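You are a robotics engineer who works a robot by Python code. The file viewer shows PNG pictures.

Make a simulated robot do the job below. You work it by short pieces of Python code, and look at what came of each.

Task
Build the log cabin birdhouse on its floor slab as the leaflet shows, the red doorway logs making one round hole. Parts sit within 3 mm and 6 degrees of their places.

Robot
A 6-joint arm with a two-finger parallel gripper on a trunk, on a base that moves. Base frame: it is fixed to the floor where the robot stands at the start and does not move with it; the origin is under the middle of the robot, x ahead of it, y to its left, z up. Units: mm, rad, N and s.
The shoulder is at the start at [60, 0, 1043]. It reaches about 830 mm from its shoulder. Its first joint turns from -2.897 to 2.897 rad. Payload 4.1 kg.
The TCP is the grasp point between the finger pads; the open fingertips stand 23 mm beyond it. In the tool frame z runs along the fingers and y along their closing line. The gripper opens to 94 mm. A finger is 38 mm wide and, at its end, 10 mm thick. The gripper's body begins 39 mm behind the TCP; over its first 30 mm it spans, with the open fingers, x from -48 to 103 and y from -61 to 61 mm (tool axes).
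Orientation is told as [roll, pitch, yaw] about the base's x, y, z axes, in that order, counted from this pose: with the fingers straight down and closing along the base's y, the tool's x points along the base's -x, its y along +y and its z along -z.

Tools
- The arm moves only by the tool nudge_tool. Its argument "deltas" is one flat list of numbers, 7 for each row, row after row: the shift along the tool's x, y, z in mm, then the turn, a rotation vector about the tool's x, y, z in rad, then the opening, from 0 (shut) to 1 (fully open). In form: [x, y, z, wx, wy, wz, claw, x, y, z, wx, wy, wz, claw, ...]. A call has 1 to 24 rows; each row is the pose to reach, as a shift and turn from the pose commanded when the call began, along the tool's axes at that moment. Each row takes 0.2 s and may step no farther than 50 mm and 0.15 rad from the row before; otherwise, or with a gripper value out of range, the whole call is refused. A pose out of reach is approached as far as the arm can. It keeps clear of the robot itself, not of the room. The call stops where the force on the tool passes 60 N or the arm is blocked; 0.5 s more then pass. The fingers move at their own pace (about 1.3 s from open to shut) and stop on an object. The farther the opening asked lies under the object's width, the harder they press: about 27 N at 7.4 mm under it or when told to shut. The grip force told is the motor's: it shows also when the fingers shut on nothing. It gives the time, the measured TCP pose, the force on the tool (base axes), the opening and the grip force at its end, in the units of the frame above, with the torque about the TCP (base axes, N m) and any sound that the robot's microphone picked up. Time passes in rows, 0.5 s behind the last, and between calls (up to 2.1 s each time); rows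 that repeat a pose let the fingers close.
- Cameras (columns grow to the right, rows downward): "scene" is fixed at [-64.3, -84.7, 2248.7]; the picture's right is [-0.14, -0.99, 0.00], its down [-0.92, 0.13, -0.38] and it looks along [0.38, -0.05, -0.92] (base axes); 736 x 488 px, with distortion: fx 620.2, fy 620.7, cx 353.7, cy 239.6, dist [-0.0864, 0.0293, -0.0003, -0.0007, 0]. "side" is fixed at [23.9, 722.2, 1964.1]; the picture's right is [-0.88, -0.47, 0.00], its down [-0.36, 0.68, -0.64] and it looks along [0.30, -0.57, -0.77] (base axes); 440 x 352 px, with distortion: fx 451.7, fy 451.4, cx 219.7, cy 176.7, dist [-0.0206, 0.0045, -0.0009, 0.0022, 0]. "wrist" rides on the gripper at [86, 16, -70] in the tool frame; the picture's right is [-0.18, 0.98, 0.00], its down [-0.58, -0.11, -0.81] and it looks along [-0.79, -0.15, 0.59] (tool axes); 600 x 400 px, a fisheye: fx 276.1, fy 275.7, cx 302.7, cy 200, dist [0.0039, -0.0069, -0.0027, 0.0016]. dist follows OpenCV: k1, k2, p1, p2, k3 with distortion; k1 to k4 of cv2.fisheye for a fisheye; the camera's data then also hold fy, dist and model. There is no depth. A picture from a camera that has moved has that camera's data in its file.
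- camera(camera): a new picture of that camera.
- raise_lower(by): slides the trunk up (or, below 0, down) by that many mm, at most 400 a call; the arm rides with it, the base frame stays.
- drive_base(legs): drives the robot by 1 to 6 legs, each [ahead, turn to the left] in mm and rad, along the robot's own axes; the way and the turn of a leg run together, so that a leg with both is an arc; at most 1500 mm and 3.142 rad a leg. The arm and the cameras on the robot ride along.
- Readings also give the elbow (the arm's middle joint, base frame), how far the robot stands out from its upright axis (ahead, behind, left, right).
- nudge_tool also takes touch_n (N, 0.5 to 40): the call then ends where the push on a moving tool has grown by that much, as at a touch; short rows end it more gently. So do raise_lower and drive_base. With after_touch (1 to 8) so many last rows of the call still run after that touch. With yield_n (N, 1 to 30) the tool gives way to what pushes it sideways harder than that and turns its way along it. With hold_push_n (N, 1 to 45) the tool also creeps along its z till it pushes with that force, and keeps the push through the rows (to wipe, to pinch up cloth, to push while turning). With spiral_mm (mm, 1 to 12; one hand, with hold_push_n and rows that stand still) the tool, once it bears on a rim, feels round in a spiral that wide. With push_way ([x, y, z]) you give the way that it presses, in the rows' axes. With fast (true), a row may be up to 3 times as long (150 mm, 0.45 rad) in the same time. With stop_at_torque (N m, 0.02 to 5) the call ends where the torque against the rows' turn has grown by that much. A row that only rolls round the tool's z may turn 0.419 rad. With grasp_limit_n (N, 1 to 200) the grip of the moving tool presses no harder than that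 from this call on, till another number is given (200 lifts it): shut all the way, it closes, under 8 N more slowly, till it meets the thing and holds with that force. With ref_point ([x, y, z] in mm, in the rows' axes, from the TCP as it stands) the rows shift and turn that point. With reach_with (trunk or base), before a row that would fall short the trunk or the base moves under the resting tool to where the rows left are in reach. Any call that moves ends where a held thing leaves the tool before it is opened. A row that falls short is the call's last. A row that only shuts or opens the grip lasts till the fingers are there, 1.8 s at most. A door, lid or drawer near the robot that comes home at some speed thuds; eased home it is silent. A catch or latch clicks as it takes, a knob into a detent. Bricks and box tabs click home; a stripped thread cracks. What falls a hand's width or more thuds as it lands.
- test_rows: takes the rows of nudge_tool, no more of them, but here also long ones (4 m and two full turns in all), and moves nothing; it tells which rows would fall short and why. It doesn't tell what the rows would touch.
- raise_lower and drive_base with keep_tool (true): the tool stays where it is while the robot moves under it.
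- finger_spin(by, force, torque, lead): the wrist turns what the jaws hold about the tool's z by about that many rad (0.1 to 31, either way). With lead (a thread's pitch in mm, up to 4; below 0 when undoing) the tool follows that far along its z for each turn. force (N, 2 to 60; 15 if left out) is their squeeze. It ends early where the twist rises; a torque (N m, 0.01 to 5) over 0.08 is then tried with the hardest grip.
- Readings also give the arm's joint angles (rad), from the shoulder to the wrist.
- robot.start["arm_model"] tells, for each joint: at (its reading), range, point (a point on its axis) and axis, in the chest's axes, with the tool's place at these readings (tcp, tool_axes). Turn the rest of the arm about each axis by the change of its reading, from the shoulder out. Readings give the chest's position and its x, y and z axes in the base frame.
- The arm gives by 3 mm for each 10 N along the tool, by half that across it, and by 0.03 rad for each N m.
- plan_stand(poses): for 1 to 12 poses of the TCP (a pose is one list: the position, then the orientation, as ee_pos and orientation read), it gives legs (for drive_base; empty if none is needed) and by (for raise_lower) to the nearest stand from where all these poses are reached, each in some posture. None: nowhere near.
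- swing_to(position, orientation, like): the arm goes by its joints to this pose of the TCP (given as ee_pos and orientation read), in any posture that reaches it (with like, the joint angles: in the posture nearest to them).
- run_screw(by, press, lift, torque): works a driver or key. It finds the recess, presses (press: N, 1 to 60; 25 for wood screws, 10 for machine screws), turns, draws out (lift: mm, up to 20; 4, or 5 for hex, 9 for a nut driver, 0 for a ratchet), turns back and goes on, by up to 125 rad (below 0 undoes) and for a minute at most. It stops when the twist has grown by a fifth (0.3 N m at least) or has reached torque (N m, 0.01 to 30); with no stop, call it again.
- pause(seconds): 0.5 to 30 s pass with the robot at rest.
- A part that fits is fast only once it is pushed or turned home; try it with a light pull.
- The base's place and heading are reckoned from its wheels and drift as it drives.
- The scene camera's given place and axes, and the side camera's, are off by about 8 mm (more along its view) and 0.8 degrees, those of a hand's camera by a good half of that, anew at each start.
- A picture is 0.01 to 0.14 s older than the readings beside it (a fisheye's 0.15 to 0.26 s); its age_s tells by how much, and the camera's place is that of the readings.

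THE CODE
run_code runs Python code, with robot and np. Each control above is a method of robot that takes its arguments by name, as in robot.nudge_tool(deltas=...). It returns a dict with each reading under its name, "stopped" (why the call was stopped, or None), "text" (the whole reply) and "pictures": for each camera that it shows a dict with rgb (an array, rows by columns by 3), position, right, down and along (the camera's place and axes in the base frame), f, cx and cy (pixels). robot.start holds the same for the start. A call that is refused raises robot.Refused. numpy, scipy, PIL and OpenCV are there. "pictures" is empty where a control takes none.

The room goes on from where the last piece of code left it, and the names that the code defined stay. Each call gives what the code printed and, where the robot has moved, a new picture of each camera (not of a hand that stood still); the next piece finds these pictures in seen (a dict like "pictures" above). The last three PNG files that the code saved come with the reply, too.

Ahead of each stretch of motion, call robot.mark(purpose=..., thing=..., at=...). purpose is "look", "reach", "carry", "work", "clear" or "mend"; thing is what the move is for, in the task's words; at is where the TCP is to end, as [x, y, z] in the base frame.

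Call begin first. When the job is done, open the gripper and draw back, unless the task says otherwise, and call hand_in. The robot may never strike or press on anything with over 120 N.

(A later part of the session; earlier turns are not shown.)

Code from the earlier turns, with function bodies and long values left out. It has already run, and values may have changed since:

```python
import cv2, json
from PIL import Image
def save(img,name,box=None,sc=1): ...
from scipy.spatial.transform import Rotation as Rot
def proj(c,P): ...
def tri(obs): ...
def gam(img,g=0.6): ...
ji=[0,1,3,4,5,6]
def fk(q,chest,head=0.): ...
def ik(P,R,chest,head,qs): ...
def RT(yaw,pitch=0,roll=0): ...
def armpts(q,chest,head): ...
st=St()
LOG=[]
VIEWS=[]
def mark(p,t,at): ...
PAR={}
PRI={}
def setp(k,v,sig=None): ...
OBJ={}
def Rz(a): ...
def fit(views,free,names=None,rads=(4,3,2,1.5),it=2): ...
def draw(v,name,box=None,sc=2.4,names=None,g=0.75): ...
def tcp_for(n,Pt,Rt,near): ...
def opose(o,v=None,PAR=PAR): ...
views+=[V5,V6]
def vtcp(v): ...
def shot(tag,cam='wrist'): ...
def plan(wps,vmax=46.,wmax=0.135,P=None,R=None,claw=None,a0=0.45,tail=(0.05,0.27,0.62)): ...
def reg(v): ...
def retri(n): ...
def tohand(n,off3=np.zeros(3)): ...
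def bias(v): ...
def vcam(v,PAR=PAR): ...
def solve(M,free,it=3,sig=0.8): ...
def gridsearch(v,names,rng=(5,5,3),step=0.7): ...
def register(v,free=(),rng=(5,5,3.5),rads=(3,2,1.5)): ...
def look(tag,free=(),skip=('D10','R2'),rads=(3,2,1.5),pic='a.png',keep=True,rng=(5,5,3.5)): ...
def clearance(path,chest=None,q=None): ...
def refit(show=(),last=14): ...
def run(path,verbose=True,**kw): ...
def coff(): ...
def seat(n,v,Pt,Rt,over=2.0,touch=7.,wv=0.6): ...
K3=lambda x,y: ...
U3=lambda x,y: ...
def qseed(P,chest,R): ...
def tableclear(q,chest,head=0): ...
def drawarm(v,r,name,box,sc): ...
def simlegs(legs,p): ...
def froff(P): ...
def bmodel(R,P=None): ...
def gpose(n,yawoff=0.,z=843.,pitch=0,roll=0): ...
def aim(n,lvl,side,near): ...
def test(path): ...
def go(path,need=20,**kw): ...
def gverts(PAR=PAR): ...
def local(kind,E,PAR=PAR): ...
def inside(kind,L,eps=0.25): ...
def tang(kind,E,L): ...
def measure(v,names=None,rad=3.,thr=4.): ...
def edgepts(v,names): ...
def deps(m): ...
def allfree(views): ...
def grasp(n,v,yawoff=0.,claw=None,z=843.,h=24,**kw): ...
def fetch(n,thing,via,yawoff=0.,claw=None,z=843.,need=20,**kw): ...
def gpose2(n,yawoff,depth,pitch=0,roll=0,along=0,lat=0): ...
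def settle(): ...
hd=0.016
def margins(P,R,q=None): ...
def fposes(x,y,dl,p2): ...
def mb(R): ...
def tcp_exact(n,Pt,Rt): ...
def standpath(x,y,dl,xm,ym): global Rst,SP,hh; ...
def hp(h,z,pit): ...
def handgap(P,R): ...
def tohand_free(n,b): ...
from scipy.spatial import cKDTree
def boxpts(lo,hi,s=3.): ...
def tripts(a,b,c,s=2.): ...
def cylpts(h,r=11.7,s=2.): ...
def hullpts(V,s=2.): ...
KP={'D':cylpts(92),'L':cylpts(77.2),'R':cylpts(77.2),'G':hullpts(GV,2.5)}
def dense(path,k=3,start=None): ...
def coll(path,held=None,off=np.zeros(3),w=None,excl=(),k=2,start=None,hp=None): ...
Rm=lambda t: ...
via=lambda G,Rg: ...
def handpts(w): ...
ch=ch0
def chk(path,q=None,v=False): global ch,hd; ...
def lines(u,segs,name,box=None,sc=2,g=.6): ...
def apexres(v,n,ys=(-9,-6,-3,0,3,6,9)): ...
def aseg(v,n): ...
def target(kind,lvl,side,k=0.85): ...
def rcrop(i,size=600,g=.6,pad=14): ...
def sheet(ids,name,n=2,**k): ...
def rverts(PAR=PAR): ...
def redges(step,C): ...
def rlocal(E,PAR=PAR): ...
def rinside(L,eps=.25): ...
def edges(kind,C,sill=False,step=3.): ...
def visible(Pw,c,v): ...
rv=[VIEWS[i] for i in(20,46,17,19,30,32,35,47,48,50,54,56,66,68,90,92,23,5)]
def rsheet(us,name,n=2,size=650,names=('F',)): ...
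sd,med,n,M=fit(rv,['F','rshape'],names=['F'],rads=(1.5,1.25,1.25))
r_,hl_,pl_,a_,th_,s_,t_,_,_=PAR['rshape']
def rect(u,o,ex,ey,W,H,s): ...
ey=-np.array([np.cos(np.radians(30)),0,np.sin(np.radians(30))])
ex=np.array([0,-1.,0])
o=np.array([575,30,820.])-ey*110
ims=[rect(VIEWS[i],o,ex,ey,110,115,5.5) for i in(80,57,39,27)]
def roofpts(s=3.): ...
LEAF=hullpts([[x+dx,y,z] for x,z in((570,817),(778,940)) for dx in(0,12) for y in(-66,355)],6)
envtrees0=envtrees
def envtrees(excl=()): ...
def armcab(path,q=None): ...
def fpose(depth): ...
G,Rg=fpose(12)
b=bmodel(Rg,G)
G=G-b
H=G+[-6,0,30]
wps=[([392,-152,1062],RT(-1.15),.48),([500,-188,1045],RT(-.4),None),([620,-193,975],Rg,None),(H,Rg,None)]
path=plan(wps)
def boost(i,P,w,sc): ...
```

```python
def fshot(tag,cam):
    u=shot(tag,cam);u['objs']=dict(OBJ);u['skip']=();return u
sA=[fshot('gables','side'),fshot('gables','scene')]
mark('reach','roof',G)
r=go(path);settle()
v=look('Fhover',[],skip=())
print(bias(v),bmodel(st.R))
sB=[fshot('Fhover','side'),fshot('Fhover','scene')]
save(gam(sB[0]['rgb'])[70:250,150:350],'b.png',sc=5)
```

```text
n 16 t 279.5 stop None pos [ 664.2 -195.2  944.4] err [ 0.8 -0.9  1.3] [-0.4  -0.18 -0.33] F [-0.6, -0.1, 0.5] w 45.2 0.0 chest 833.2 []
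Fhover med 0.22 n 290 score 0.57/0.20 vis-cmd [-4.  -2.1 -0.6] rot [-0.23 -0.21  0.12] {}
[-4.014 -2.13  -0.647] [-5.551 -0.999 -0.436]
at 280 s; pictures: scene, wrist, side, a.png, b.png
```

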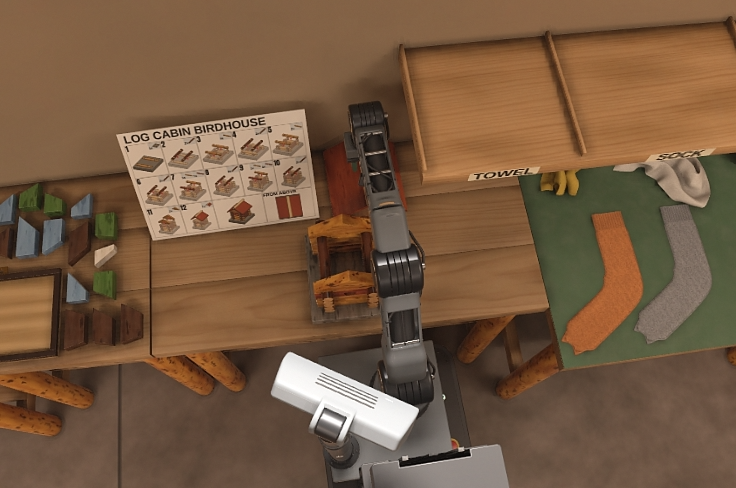

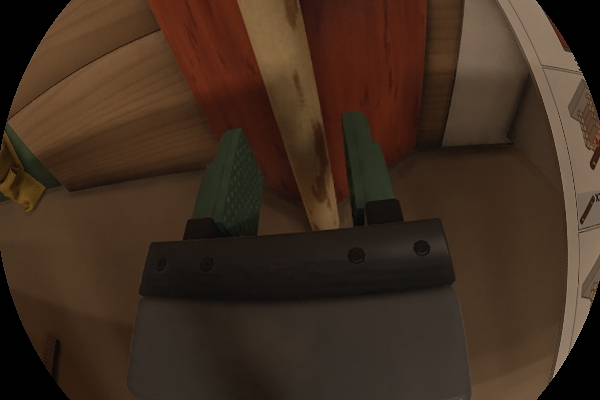

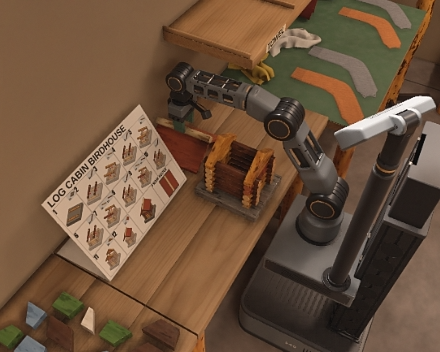

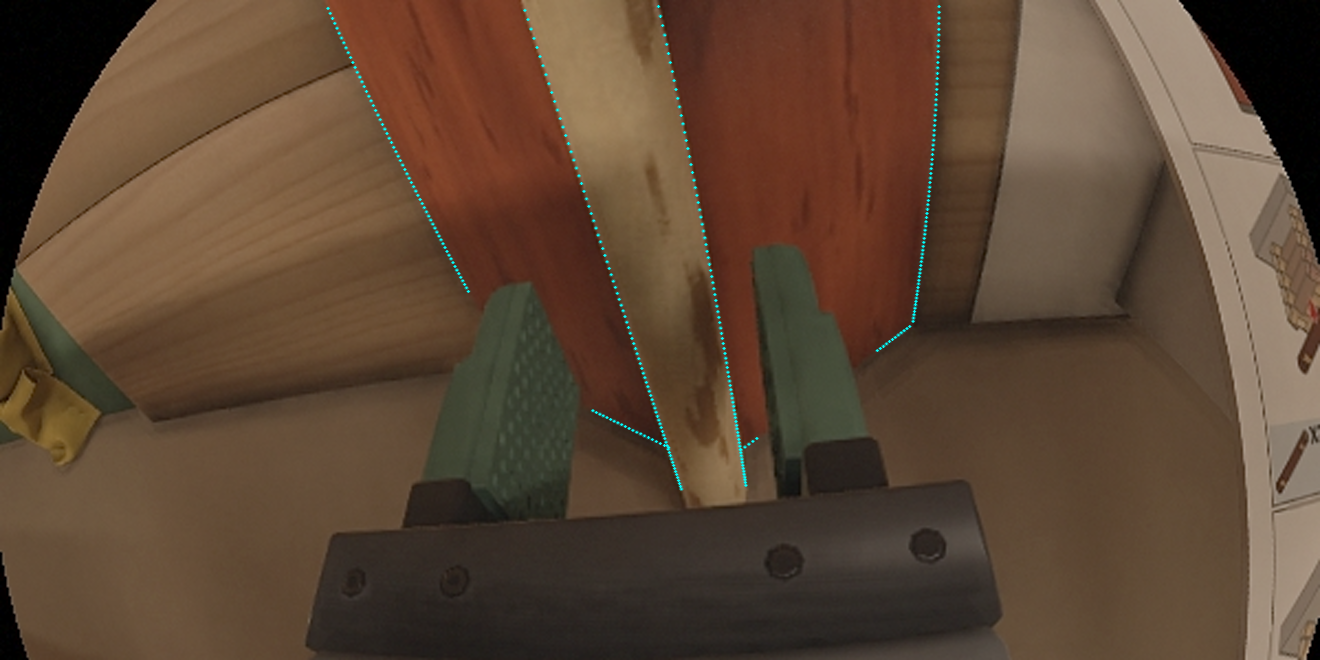

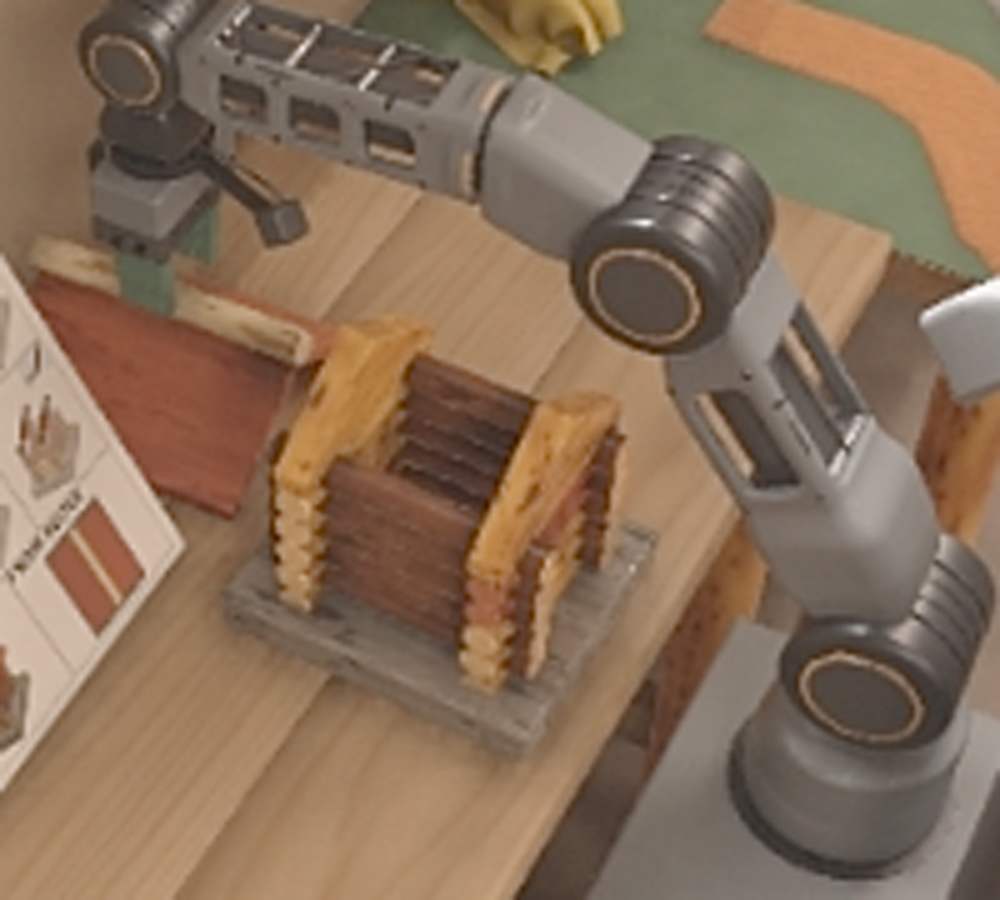

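```python
save(gam(sB[0]['rgb'])[90:200,110:210],'a.png',sc=8);save(gam(sB[1]['rgb'])[100:230,270:350],'b.png',sc=8)
```

```text
at 280 s; pictures: a.png, b.png
```

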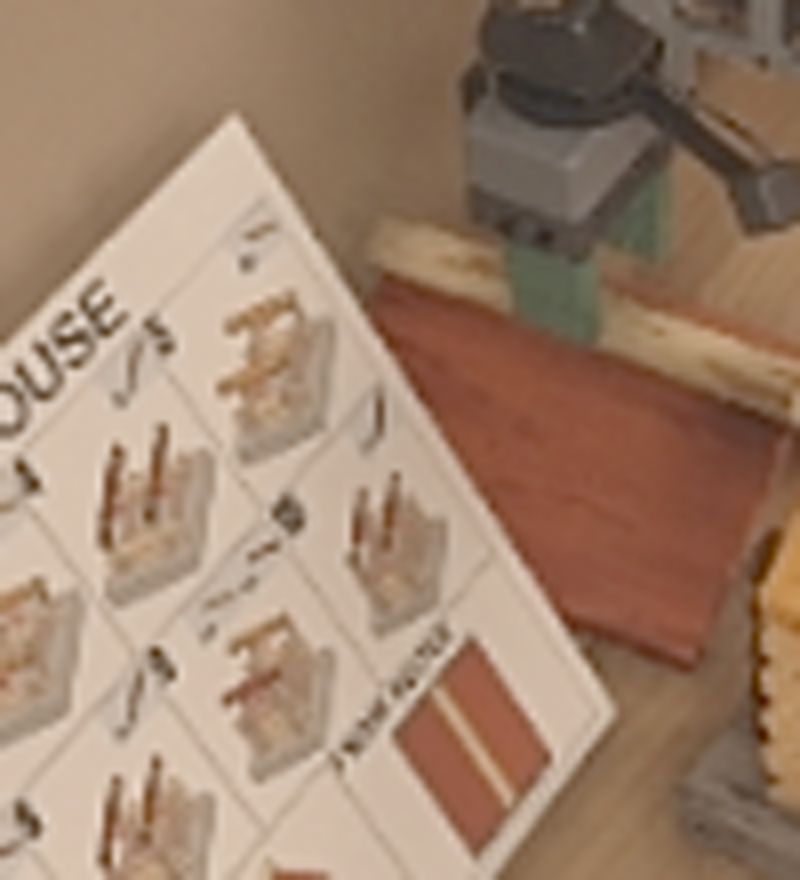

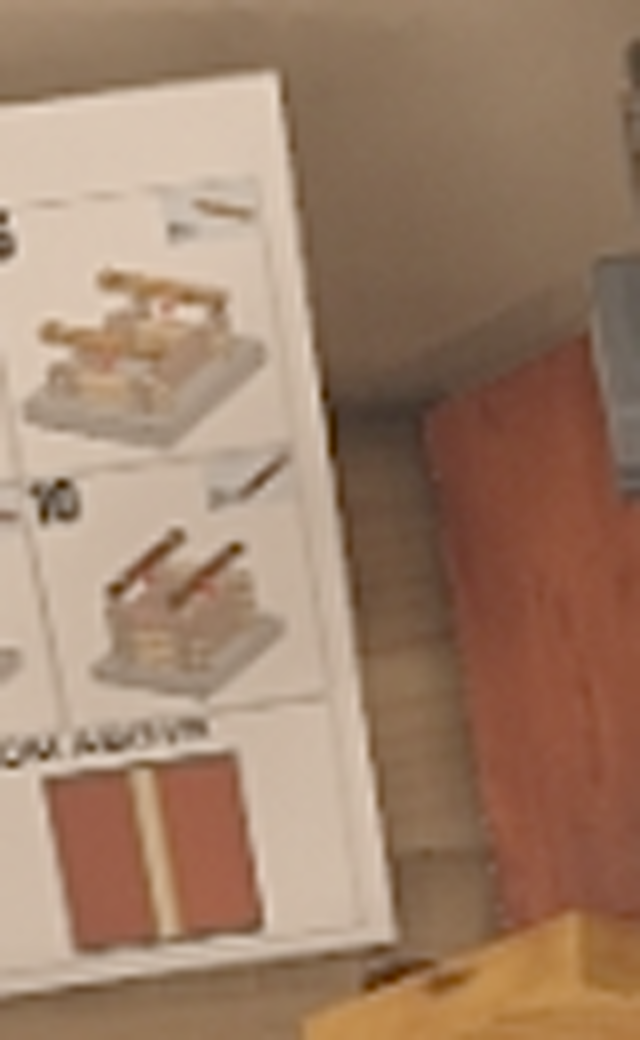

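```python
cs,cc=vcam(sB[0]),vcam(sB[1])
px=lambda x,y,ox,oy,s=8:(ox+(x+.5)/s-.5,oy+(y+.5)/s-.5)
LT=tri([(cs,px(236,112,110,90)),(cc,px(277,70,270,100))]);LB=tri([(cs,px(616,712,110,90)),(cc,px(397,941,270,100))]);print(LT,LB)
LT,LB=LT[0],LB[0]
LEAF=hullpts([p+[dx,dy,0] for p in(LT,LB,np.array([LT[0],LT[1],817])) for dx in(-2,8) for dy in(-2,420)],5)
def ftarget():
    A=[];
    for n in('G2','G1'):
        P,R=opose(OBJ[n]);A.append(P+R[:,2]*PAR['gshape'][3])
    s=PAR['slab'];d=A[1]-A[0];yaw=np.arctan2(d[1],d[0]);c=(A[0]+A[1])/2
    ax=Rz(s[3])[:,0];c=c+ax*((s[:3]-c)@ax)
    return c+[0,0,PAR['rshape'][3]],Rz(yaw)
Pt,Rt=ftarget();print(Pt,Rt[:,0],PAR['slab'])
G,Rg=fpose(12);b=bias(v);G=G-b
Rp=RT(np.arctan2(Rt[1,0],Rt[0,0])-PAR['fr'][5]);T=Pt+[0,0,12];bT=bmodel(Rp,T);T=T-bT;print(T,bT)
hp=KP['F']@(Rg.T@opose(OBJ['F'])[1]).T+[0,0,12]
def fwps(G): return [(G+[-6,0,22],Rg,0),([642,-193,990],Rg,None),([628,-178,1045],Rg,None),([606,-138,1080],Rp,None),([560,-120,1092],Rp,None),([460,-119,1092],Rp,None),(T+[0,0,20],Rp,None)]
path=plan(fwps(G),P=G,R=Rg,claw=0,vmax=40);print(len(path));chk(path);print(coll(path,off=np.array([-5,-1.5,-1]),excl=('F',),start=(G,Rg,0),hp=hp));print(armcab(path))
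```

```text
(array([ 726.271,  -66.412, 1083.631]), [array([-0.2, -0.1]), array([0.1, 0.3])]) (array([576.896, -69.516, 821.257]), [array([0.1, 0. ]), array([-0. , -0.1])])
[ 413.344 -119.812 1040.365] [ 1.    -0.008  0.   ] [ 413.33  -120.541  846.573   -0.018]
[ 419.376 -117.076 1052.694] [-6.032 -2.736 -0.329]
13
     x   663   652   640   631   620   600   566   527   489   451   430   421   419
     y  -193  -193  -192  -182  -160  -134  -121  -120  -119  -119  -118  -117  -117
     z   930   963   999  1035  1064  1083  1092  1092  1092  1091  1080  1074  1073
     e     0     0     0     0     0     0     0     0     0     0     0     0     0
    jl    50    42    32    21    11     6    10    14    17    18    21    23    23
   elb   285   276   270   273   275   265   228   185   146   109    87    78    76
 shelf    41    35    32    39    54    73    87    95   104   114   119   122   122
   tab    55    57    58    58    57    59    65    69    70    70    70    70    70
-/wall:7 -/wall:10 -/wall:15 -/wall:21 -/wall:27 -/leaf:29 -/leaf:24 -/leaf:18 -/leaf:8 -/leaf:1 -/leaf:1 -/leaf:1 -/leaf:1 -/leaf:10 -/leaf:27 -/G1:31 -/G1:31 -/G1:31 -/G1:30 -/G1:30 -/G1:25 -/G1:21 -/G1:18 -/G1:16 -/G1:15 -/G1:15
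D10:16 D10:22 D10:26 D10:24 D10:20 D10:25 D10:50 D10:76 slab:90 slab:92 G1:87 G1:84 G1:83
at 280 s; pictures: none, as the robot has not moved
```

```python
PI_=-.2;DEP=13.5
PF,RF=opose(OBJ['F']);Rg=RT(PAR['F'][5]-PAR['fr'][5],PI_);G=PF-Rg[:,2]*DEP;bG=bias(v)+mb(Rg)-mb(st.R);G=G-bG
Rp=RT(np.arctan2(Rt[1,0],Rt[0,0])-PAR['fr'][5],PI_);T=Pt-Rp[:,2]*DEP;bT=bmodel(Rp,T);T=T-bT;print(G,bG,T,bT)
hp=KP['F']@(Rg.T@RF).T+[0,0,DEP]
pg=plan([(G+[-3,0,14],Rg,None),(G,Rg,None)],vmax=30,wmax=.1,tail=(.15,.55));qG=chk(pg);print(coll(pg,off=bG));print(armcab(pg))
W=G+bG+handpts(23)@Rg.T;print('closed fingers to plates',cKDTree(PF+KP['F'][KP['F'][:,2]<-12.5]@RF.T).query(W)[0].min())
Rq=RT(0.02,PI_)
def fwps(G): return [(G+[-7,0,22],Rg,0),([640,-195,1010],Rg,None),([622,-193,1092],Rq,None),([590,-188,1128],Rq,None),([548,-170,1128],Rq,None),([505,-126,1108],Rp,None),([450,-118,1092],Rp,None),(T+[0,0,20],Rp,None)]
path=plan(fwps(G),P=G,R=Rg,claw=0,vmax=38);print(len(path));chk(path,qG);print(coll(path,off=np.array([-5,-1.5,-1]),excl=('F',),start=(G,Rg,0),hp=hp));print(armcab(path,qG))
```

```text
[ 664.705 -193.072  915.264] [-3.942 -2.128 -1.367] [ 416.622 -117.015 1054.644] [-5.96  -2.757 -1.048]
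     x   663   662   662   664   665
     y  -194  -193  -193  -193  -193
     z   943   939   930   919   915
     e     0     0     0     0     0
    jl    51    63    76    80    81
   elb   279   265   250   251   252
 shelf    38    37    39    41    42
   tab    57    59    62    62    61
F:16 F:16 F:15 F:14 F:12 F:11 F:11 F:11 F:11 F:10
D10:20 D10:30 D10:39 D10:39 D10:38
closed fingers to plates 3.076848151914576
15
     x   660   651   643   636   629   618   595   561   534   513   480   446   426   418   417
     y  -193  -194  -195  -195  -194  -193  -189  -177  -156  -130  -121  -118  -117  -117  -117
     z   931   962   996  1032  1067  1100  1127  1128  1125  1112  1101  1090  1081  1076  1075
     e     0     0     0     0     0     0     0     0     0     0     0     0     0     0     0
    jl    78    69    60    49    38    26    19    23    26    31    35    37    39    40    40
   elb   247   239   233   233   239   244   233   193   162   139   106    74    55    47    46
 shelf    39    33    32    32    32    34    42    55    76   102   112   118   125   128   128
   tab    62    64    65    65    64    63    65    68    70    70    70    70    70    70    70
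D10:38/table:7 D10:37/wall:10 D10:36/wall:14 D10:39/wall:19 -/wall:23 -/wall:27 -/wall:30 -/D10:29 -/leaf:31 -/leaf:30 -/leaf:29 -/G1:24 -/G1:13 -/G1:17 -/G1:21 -/G1:24 -/G1:30 -/G1:35 -/G1:37 -/G1:40 -/G1:38 -/G1:36 -/G1:33 -/G1:29 -/G1:24 -/G1:20 -/G1:18 -/G1:16 -/G1:16 -/G1:15
D10:42 D10:47 D10:50 D10:51 D10:47 D10:43 D10:50 D10:74 slab:88 slab:90 slab:92 slab:92 G2:92 G2:84 G2:83
at 280 s; pictures: none, as the robot has not moved
```

```python
mark('reach','roof',G)
r=go(pg+[(G,Rg,0.0)],need=20)
u=reg(shot('Fgrasp0'));u['skip']=()
sd,med,n,M,s1,s0=register(u,(),(4,4,3.5));Tm,Rm_=vtcp(u);print('med',med,n,'vis-cmd',Tm-st.P)
off=Rm_.T@(PF-Tm);Rl=Rm_.T@RF;print(off,Rl.round(3))
draw(u,'a.png',(0,0,600,300),2.2)
```

```text
n 6 t 282.2 stop None pos [ 663.5 -192.8  915.5] err [-1.2  0.3  0.2] [-0.28 -0.06 -0.45] F [0.6, 0.8, -0.2] w 23.1 27.2 chest 833.2 []
med 0.16860549004964429 224 vis-cmd [-5.266 -2.21  -1.49 ]
[-1.316  0.052 13.644] [[-0.98   0.001 -0.199]
 [ 0.001  1.     0.   ]
 [ 0.199 -0.    -0.98 ]]
at 282 s; pictures: scene, wrist, side, a.png
```

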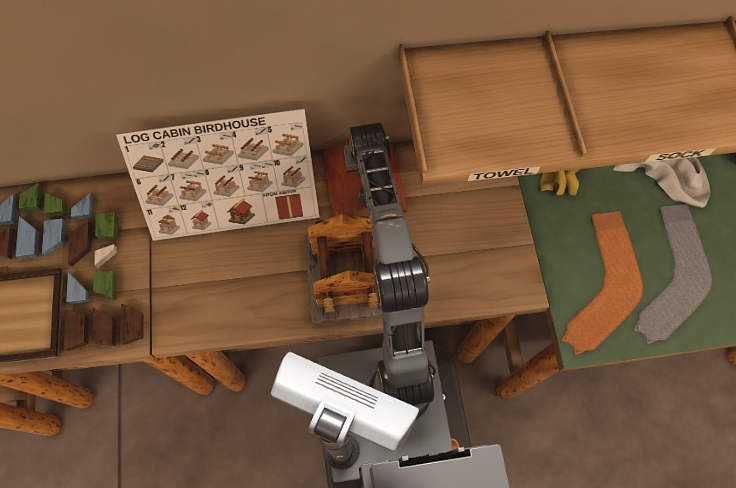

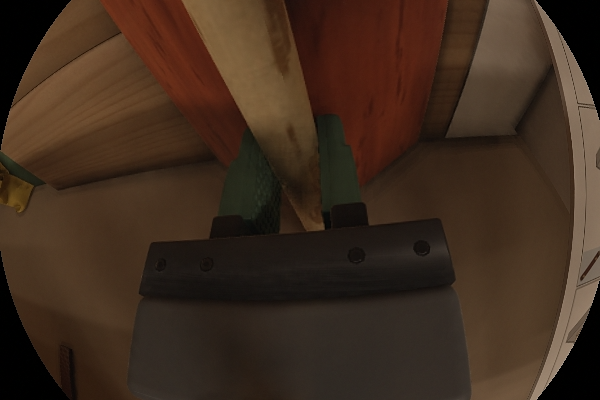

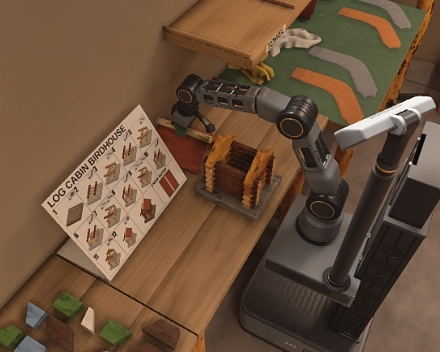

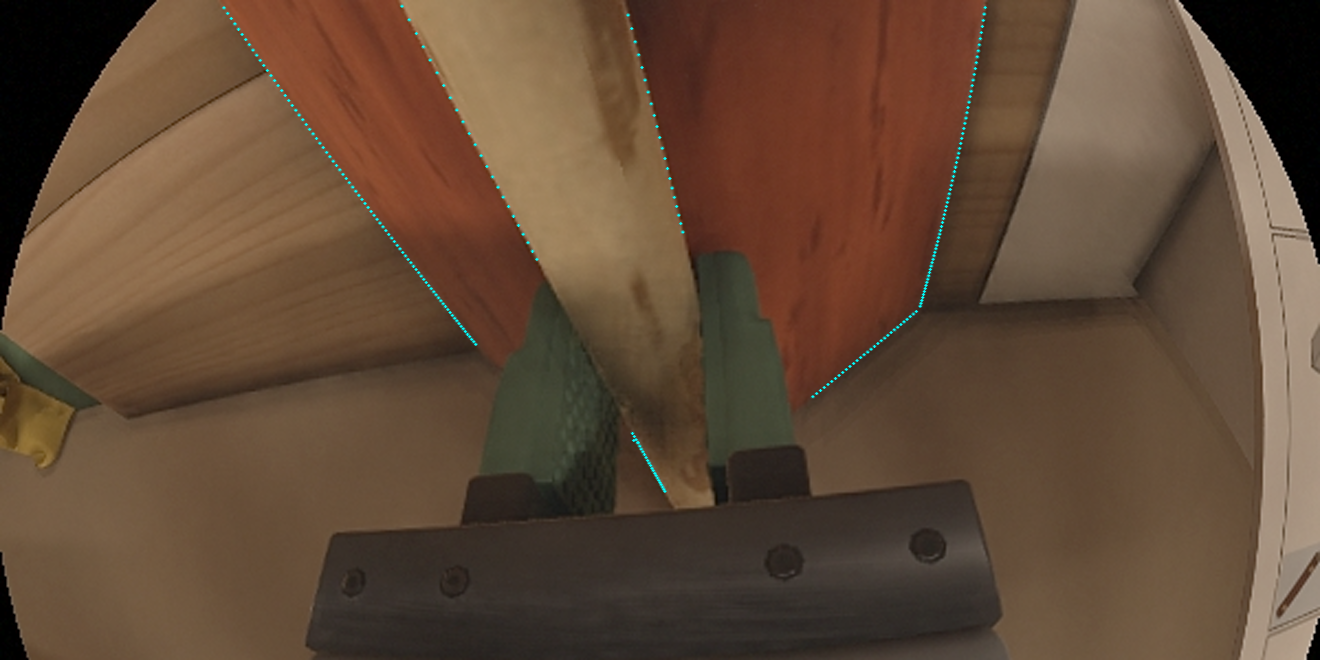

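```python
hk='h_F';setp(hk,[*off,0,0,0],[1.,.4,.7,.01,.006,.004]);OBJ['F']=dict(kind='F',mode='hand',par=hk,R=Rl)
T,Rp=tcp_for('F',Pt,Rt,st.R);Rp=Rot.from_rotvec(-PAR['fr'][3:]).as_matrix()@Rp;bT=bmodel(Rp,T);T=T-bT;print(T,bT)
wps=[(G+[-7,0,22],Rg,0),([641,-195,1010],Rg,None),([628,-194,1096],Rq,None),([596,-188,1133],Rq,None),([550,-170,1132],Rq,None),([505,-126,1110],Rp,None),([450,-118,1093],Rp,None),(T+[0,0,20],Rp,None)]
path=plan(wps,vmax=32,a0=.3,tail=(.05,.2,.45,.7));print(len(path));chk(path);cl=coll(path,'F',off=np.array([-5,-1.5,-1]));print(cl)
assert min(int(x.split(':')[-1]) for x in cl.split()[5:] if ':' in x.split('/')[1])>=14
mark('carry','roof',T)
r=go(path,need=25);r=settle();print(r['contact_force'],r['ft_torque'])
v=reg(shot('Fover'));v['skip']=()
sC=[fshot('Fover','side'),fshot('Fover','scene')]
sd,med,n,M=fit([v],[hk],names=['F'],rads=(3,2,1.5));print(PAR[hk],sd,med,n)
draw(v,'a.png',(0,0,600,300),2.2)
draw(sC[0],'b.png',(180,80,310,240),6);draw(sC[1],'c.png',(290,190,420,335),7)
```

```text
[ 415.123 -117.123 1054.741] [-5.787 -2.705 -1.268]
18
     x   662   656   649   643   638   634   628   612   585   555   532   513   485   455   434   422   416   415
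     y  -193  -193  -194  -195  -195  -195  -194  -191  -185  -173  -153  -130  -122  -118  -117  -117  -117  -117
     z   924   943   970  1001  1033  1064  1096  1123  1133  1132  1126  1114  1104  1095  1086  1079  1076  1075
     e     0     0     0     0     0     0     0     0     0     0     0     0     0     0     0     0     0     0
    jl    79    74    67    57    49    38    26    16    18    22    26    31    34    36    38    40    40    40
   elb   249   243   237   234   236   244   254   255   225   189   162   141   111    82    63    51    46    44
 shelf    40    36    32    31    31    32    32    36    47    59    80   102   111   117   122   126   128   129
   tab    62    63    64    65    64    63    61    61    66    69    70    70    70    70    70    70    70    70
D10:38/table:4 D10:37/wall:7 D10:36/wall:10 D10:36/wall:12 D10:38/wall:16 -/wall:19 -/wall:23 -/wall:26 -/wall:28 -/wall:31 -/leaf:31 -/leaf:31 -/leaf:31 -/leaf:30 -/G1:28 -/G1:24 -/G1:20 -/leaf:24 -/G1:28 -/G1:31 -/G1:35 -/G1:39 -/- -/- -/- -/G1:38 -/G1:35 -/G2:32 -/G2:28 -/G2:25 -/G2:22 -/G2:19 -/G2:18 -/G2:16 -/G2:16 -/G2:16
n 18 t 286.1 stop None pos [ 414.4 -114.9 1074.6] err [-0.7  2.2 -0.1] [-0.07  0.05 -0.19] F [-0.2, -0.3, -1.7] w 23.1 26.8 chest 833.2 []
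[-0.6, -0.2, -1.5] [-0.04, 0.01, 0.02]
[-1.706 -0.075 13.976  0.     0.     0.001] {'h_F': array([0.611, 0.063, 0.18 , 0.001, 0.002, 0.001])} 0.15123748544946977 229
at 287 s; pictures: scene, wrist, side, a.png, b.png, c.png
```

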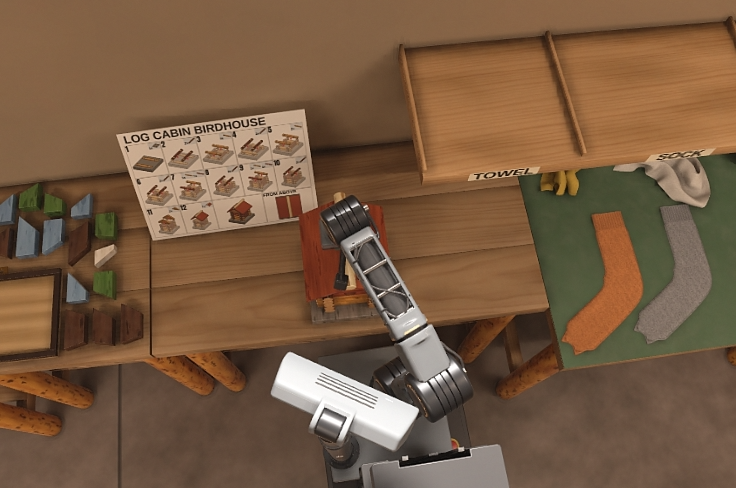

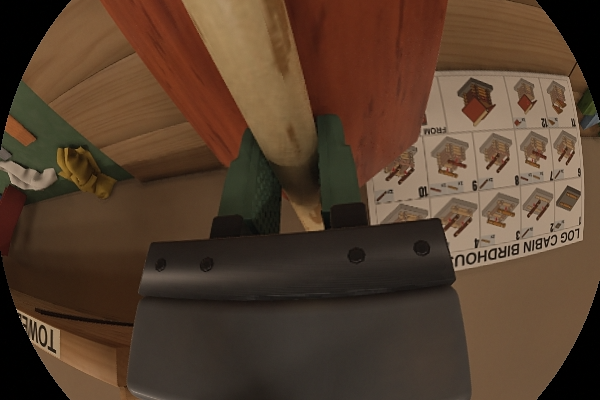

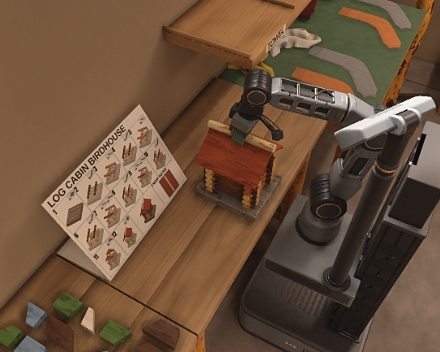

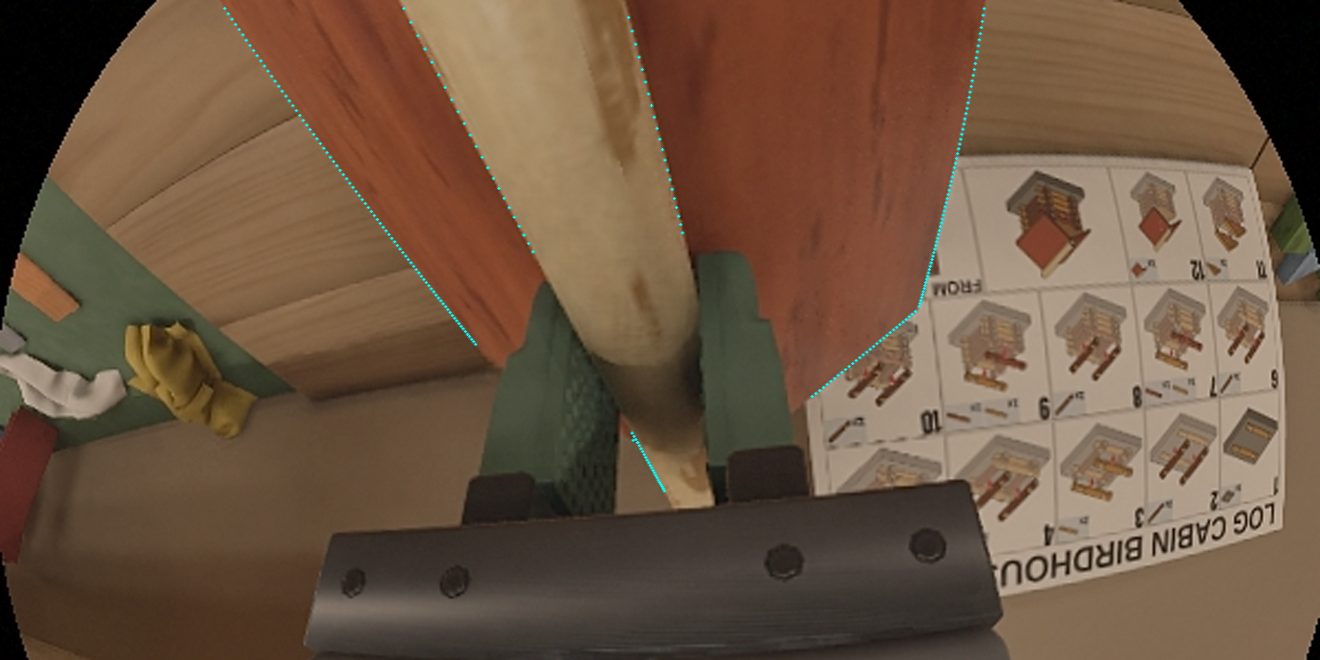

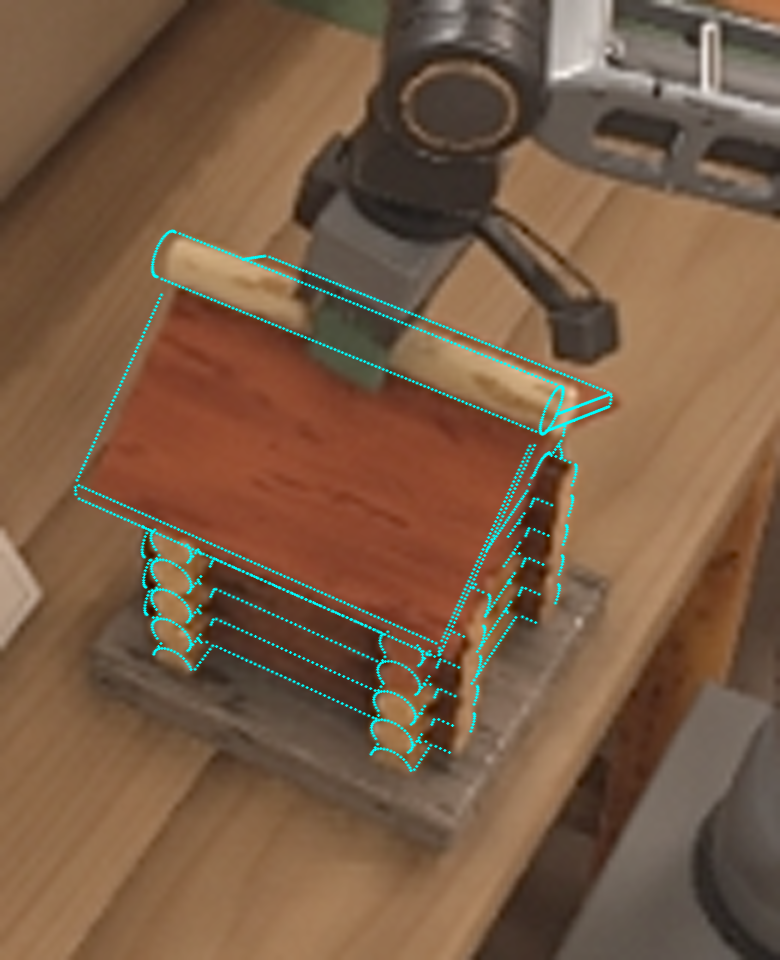

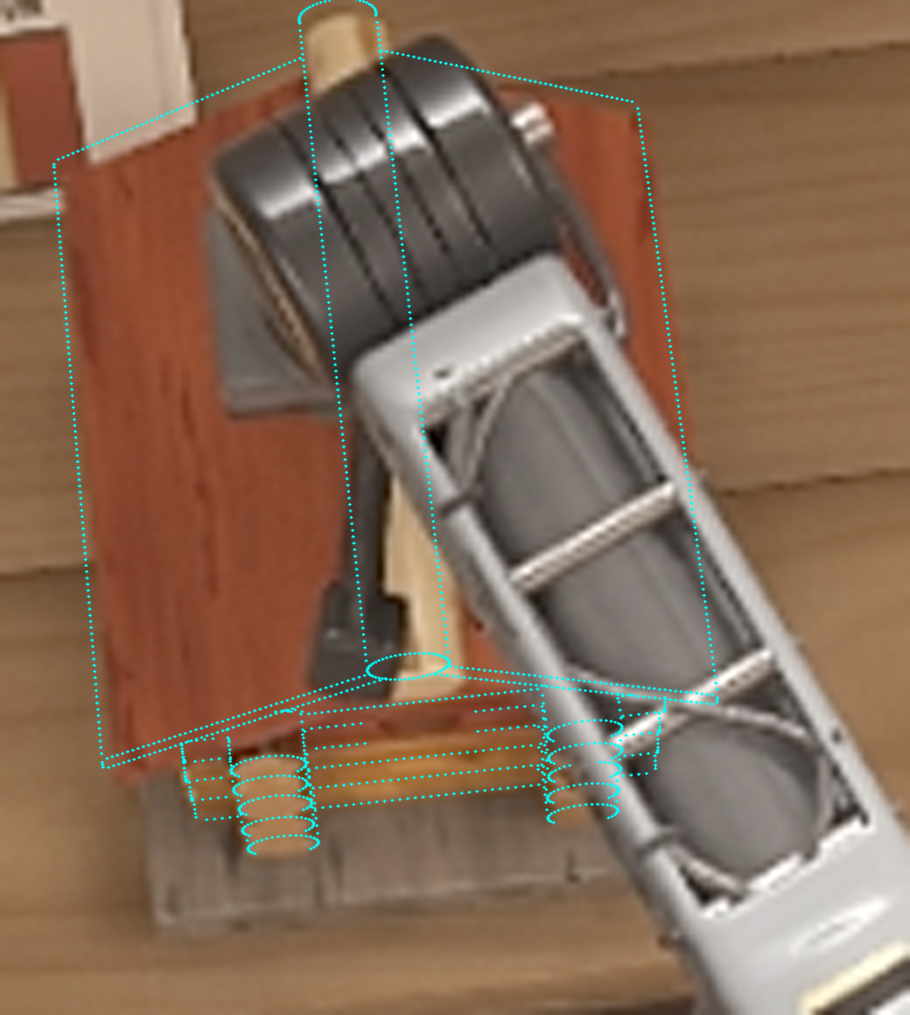

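```python
Pk,Rk=opose(v['objs']['F'],v);print('kinematic',Pk,Pk-Pt,np.degrees(Rot.from_matrix(Rk@Rt.T).as_rotvec()))
def armblock(u,pad=0):
    c=vcam(u);r=u.get('r') or st.r;q=np.array(r['joint angles'])[ji];p,R,J=fk(q,r['chest position'],hd);o=[]
    fa=(J[4]-J[3])/np.linalg.norm(J[4]-J[3]);sph=np.random.RandomState(0).randn(200,3);sph/=np.linalg.norm(sph,axis=1)[:,None]
    for a,b_,rad in((J[1],J[2],66),(J[3]-fa*110,J[4],50),(J[4],p-R[:,2]*75,52),(p+R@[30,8,-120],p+R@[88,16,-72],20)):
        o.append(cv2.convexHull(proj(c,np.r_[a+sph*rad,b_+sph*rad]).astype(np.int32))[:,0])
    for lo,hi in(([-28,-50,-75],[28,50,-36]),([-22,-u['gw']/2-17,-40],[22,u['gw']/2+17,26])):
        o.append(cv2.convexHull(proj(c,p+boxpts(lo,hi,30)@R.T).astype(np.int32))[:,0])
    u['block']=o
for u in sC:u['r']=st.r;armblock(u)
rB=[x for x in LOG if abs(x['time_s']-279.5)<.06][0];rA=[x for x in LOG if abs(x['time_s']-275.9)<.06][0]
for u in sB:u['r']=rB;armblock(u)
for u in sA:u['r']=rA;armblock(u)
setp('F2',[*Pk,*Rot.from_matrix(Rk).as_rotvec()],[4,4,1.5,.006,.006,.006])
for u in sC:u['objs']['F']=dict(kind='F',mode='free',par='F2',R=np.eye(3))
sb=PAR['side'].copy(),PAR['scene'].copy()
s0=[u for u in views if u['cam']!='wrist']
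sd,med,n,M=fit(s0+sA+sB,['side','scene'],rads=(1.5,1.25));print(PAR['side']-sb[0],PAR['scene']-sb[1],med,n)
for us in([sC[0]],[sC[1]],sC):
    PAR['F2'][:]=PRI['F2'][0]
    sd,med,n,M=fit(us,['F2'],names=['F'],rads=(1.75,1.5,1.25));print([u['cam'] for u in us],PAR['F2'][:3]-Pt,np.degrees(Rot.from_matrix(Rot.from_rotvec(PAR['F2'][3:]).as_matrix()@Rt.T).as_rotvec()),sd['F2'][:3],med,n)
draw(sC[0],'b.png',(180,80,310,240),6);draw(sC[1],'c.png',(290,190,420,335),7);draw(sB[1],'a.png',(290,130,420,335),5)
```

```text
kinematic [ 414.102 -119.322 1059.845] [ 0.758  0.489 19.48 ] [ 0.038  0.027 -0.165]
[-2.262 -2.393 -0.287 -0.002  0.001 -0.002] [ 3.203 -2.049  0.211 -0.001 -0.002  0.   ] 0.24546529388826593 6681
['side'] [ 0.124  1.386 19.358] [ 0.048  0.081 -0.052] [0.526 1.094 1.227] 0.18843285672845872 252
['scene'] [-0.032  1.662 19.736] [-0.016 -0.086 -0.245] [0.567 0.529 1.362] 0.23052928601962447 137
['side', 'scene'] [ 0.056  1.611 19.645] [ 0.01   0.027 -0.12 ] [0.292 0.392 0.478] 0.2050104471009626 394
at 287 s; pictures: b.png, c.png, a.png
```

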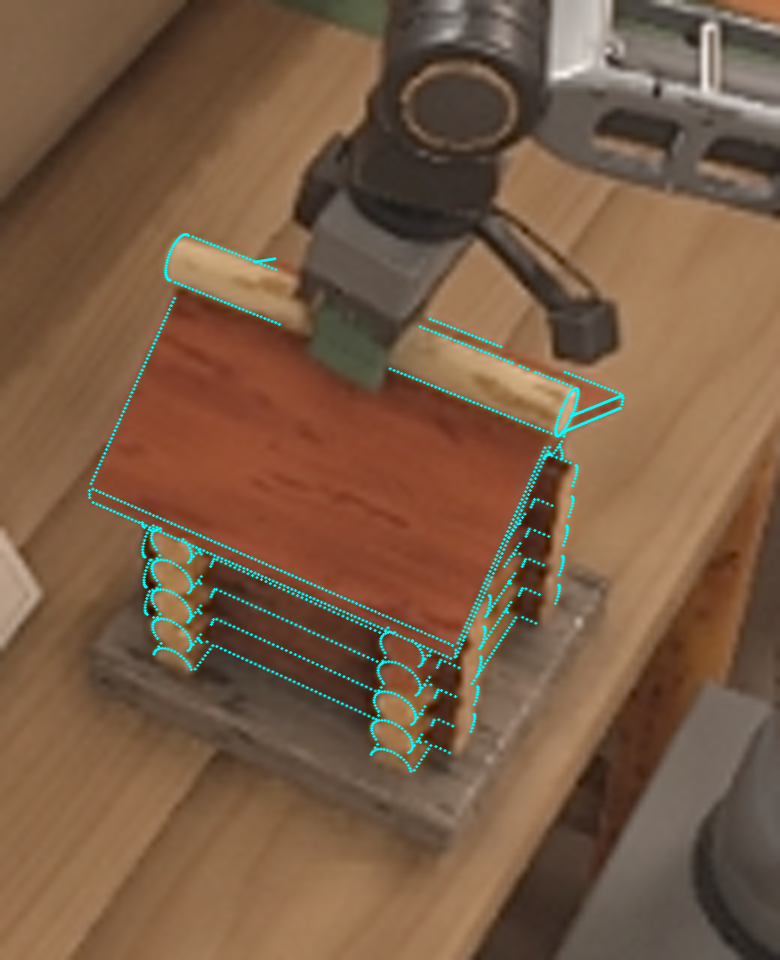

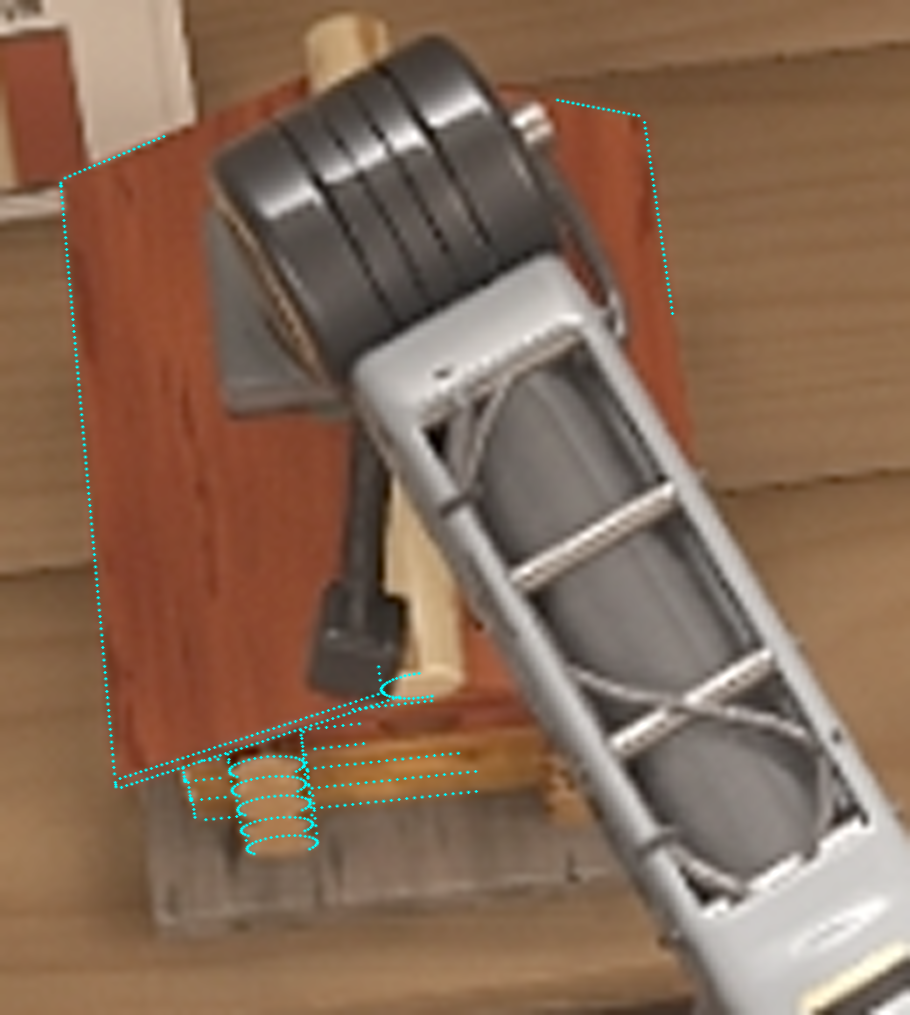

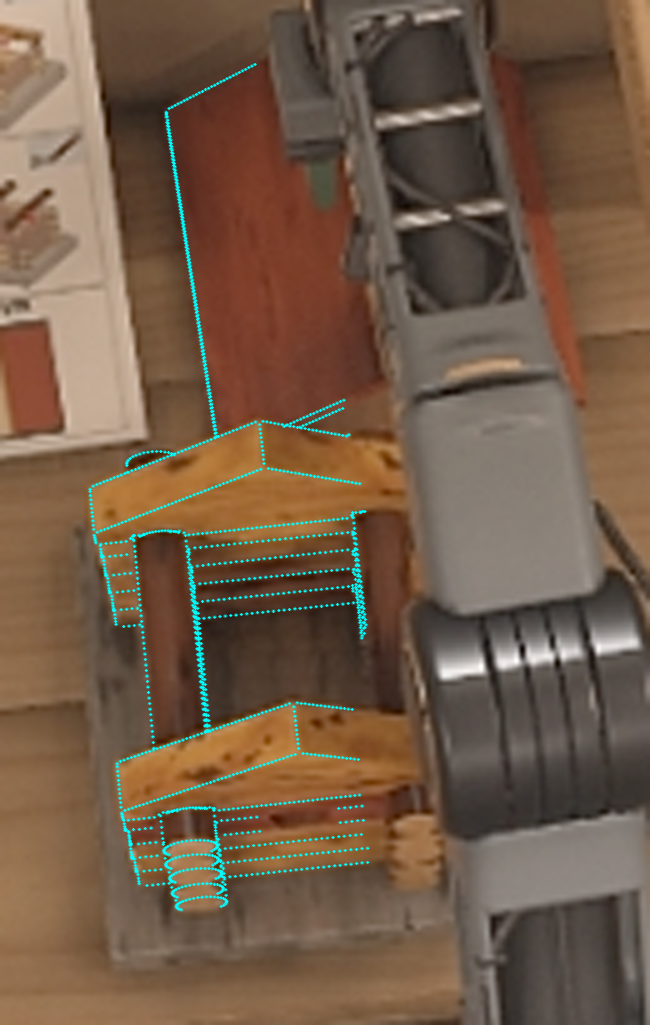

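```python
Pe=st.P-np.array([0.3,1.3,19.6]);Re=Rz(np.radians(.1))@st.R
r=run([(Pe+[0,0,x],Re,st.claw) for x in (14,8,4.5,2,0,-1.6)],touch_n=5.)
print('above seat',r['ee_pos'][2]-Pe[2],r['ft_torque'])
def roofcheck(tag):
    us=[fshot(tag,'side'),fshot(tag,'scene')]
    setp('F2',[*Pt,*Rot.from_matrix(Rt).as_rotvec()],[4,4,3,.02,.02,.02])
    for u in us:u['r']=st.r;armblock(u);u['objs']['F']=dict(kind='F',mode='free',par='F2',R=np.eye(3))
    sd,med,n,M=fit(us,['F2'],names=['F'],rads=(1.75,1.5,1.25));print('roof off',PAR['F2'][:3]-Pt,np.degrees(Rot.from_matrix(Rot.from_rotvec(PAR['F2'][3:]).as_matrix()@Rt.T).as_rotvec()),sd['F2'][:3],med,n)
    draw(us[0],'b.png',(180,80,310,240),6);draw(us[1],'c.png',(290,190,420,335),7);return us
sD=roofcheck('Fseat')
```

```text
n 6 t 288.6 stop stopped in row 6: the force on the tool changed by as much as was aske pos [ 413.4 -116.5 1056.4] err [-1.4  1.9  2.9] [-0.07  0.04 -0.29] F [0.5, 0.1, -2.0] w 23.1 27.4 chest 833.1 []
above seat 1.258940028195866 [-0.01, -0.03, -0.02]
roof off [-1.023  0.169  1.583] [ 0.138 -0.2    0.017] [0.32  0.497 0.578] 0.20837350492559187 388
at 289 s; pictures: scene, wrist, side, b.png, c.png
```

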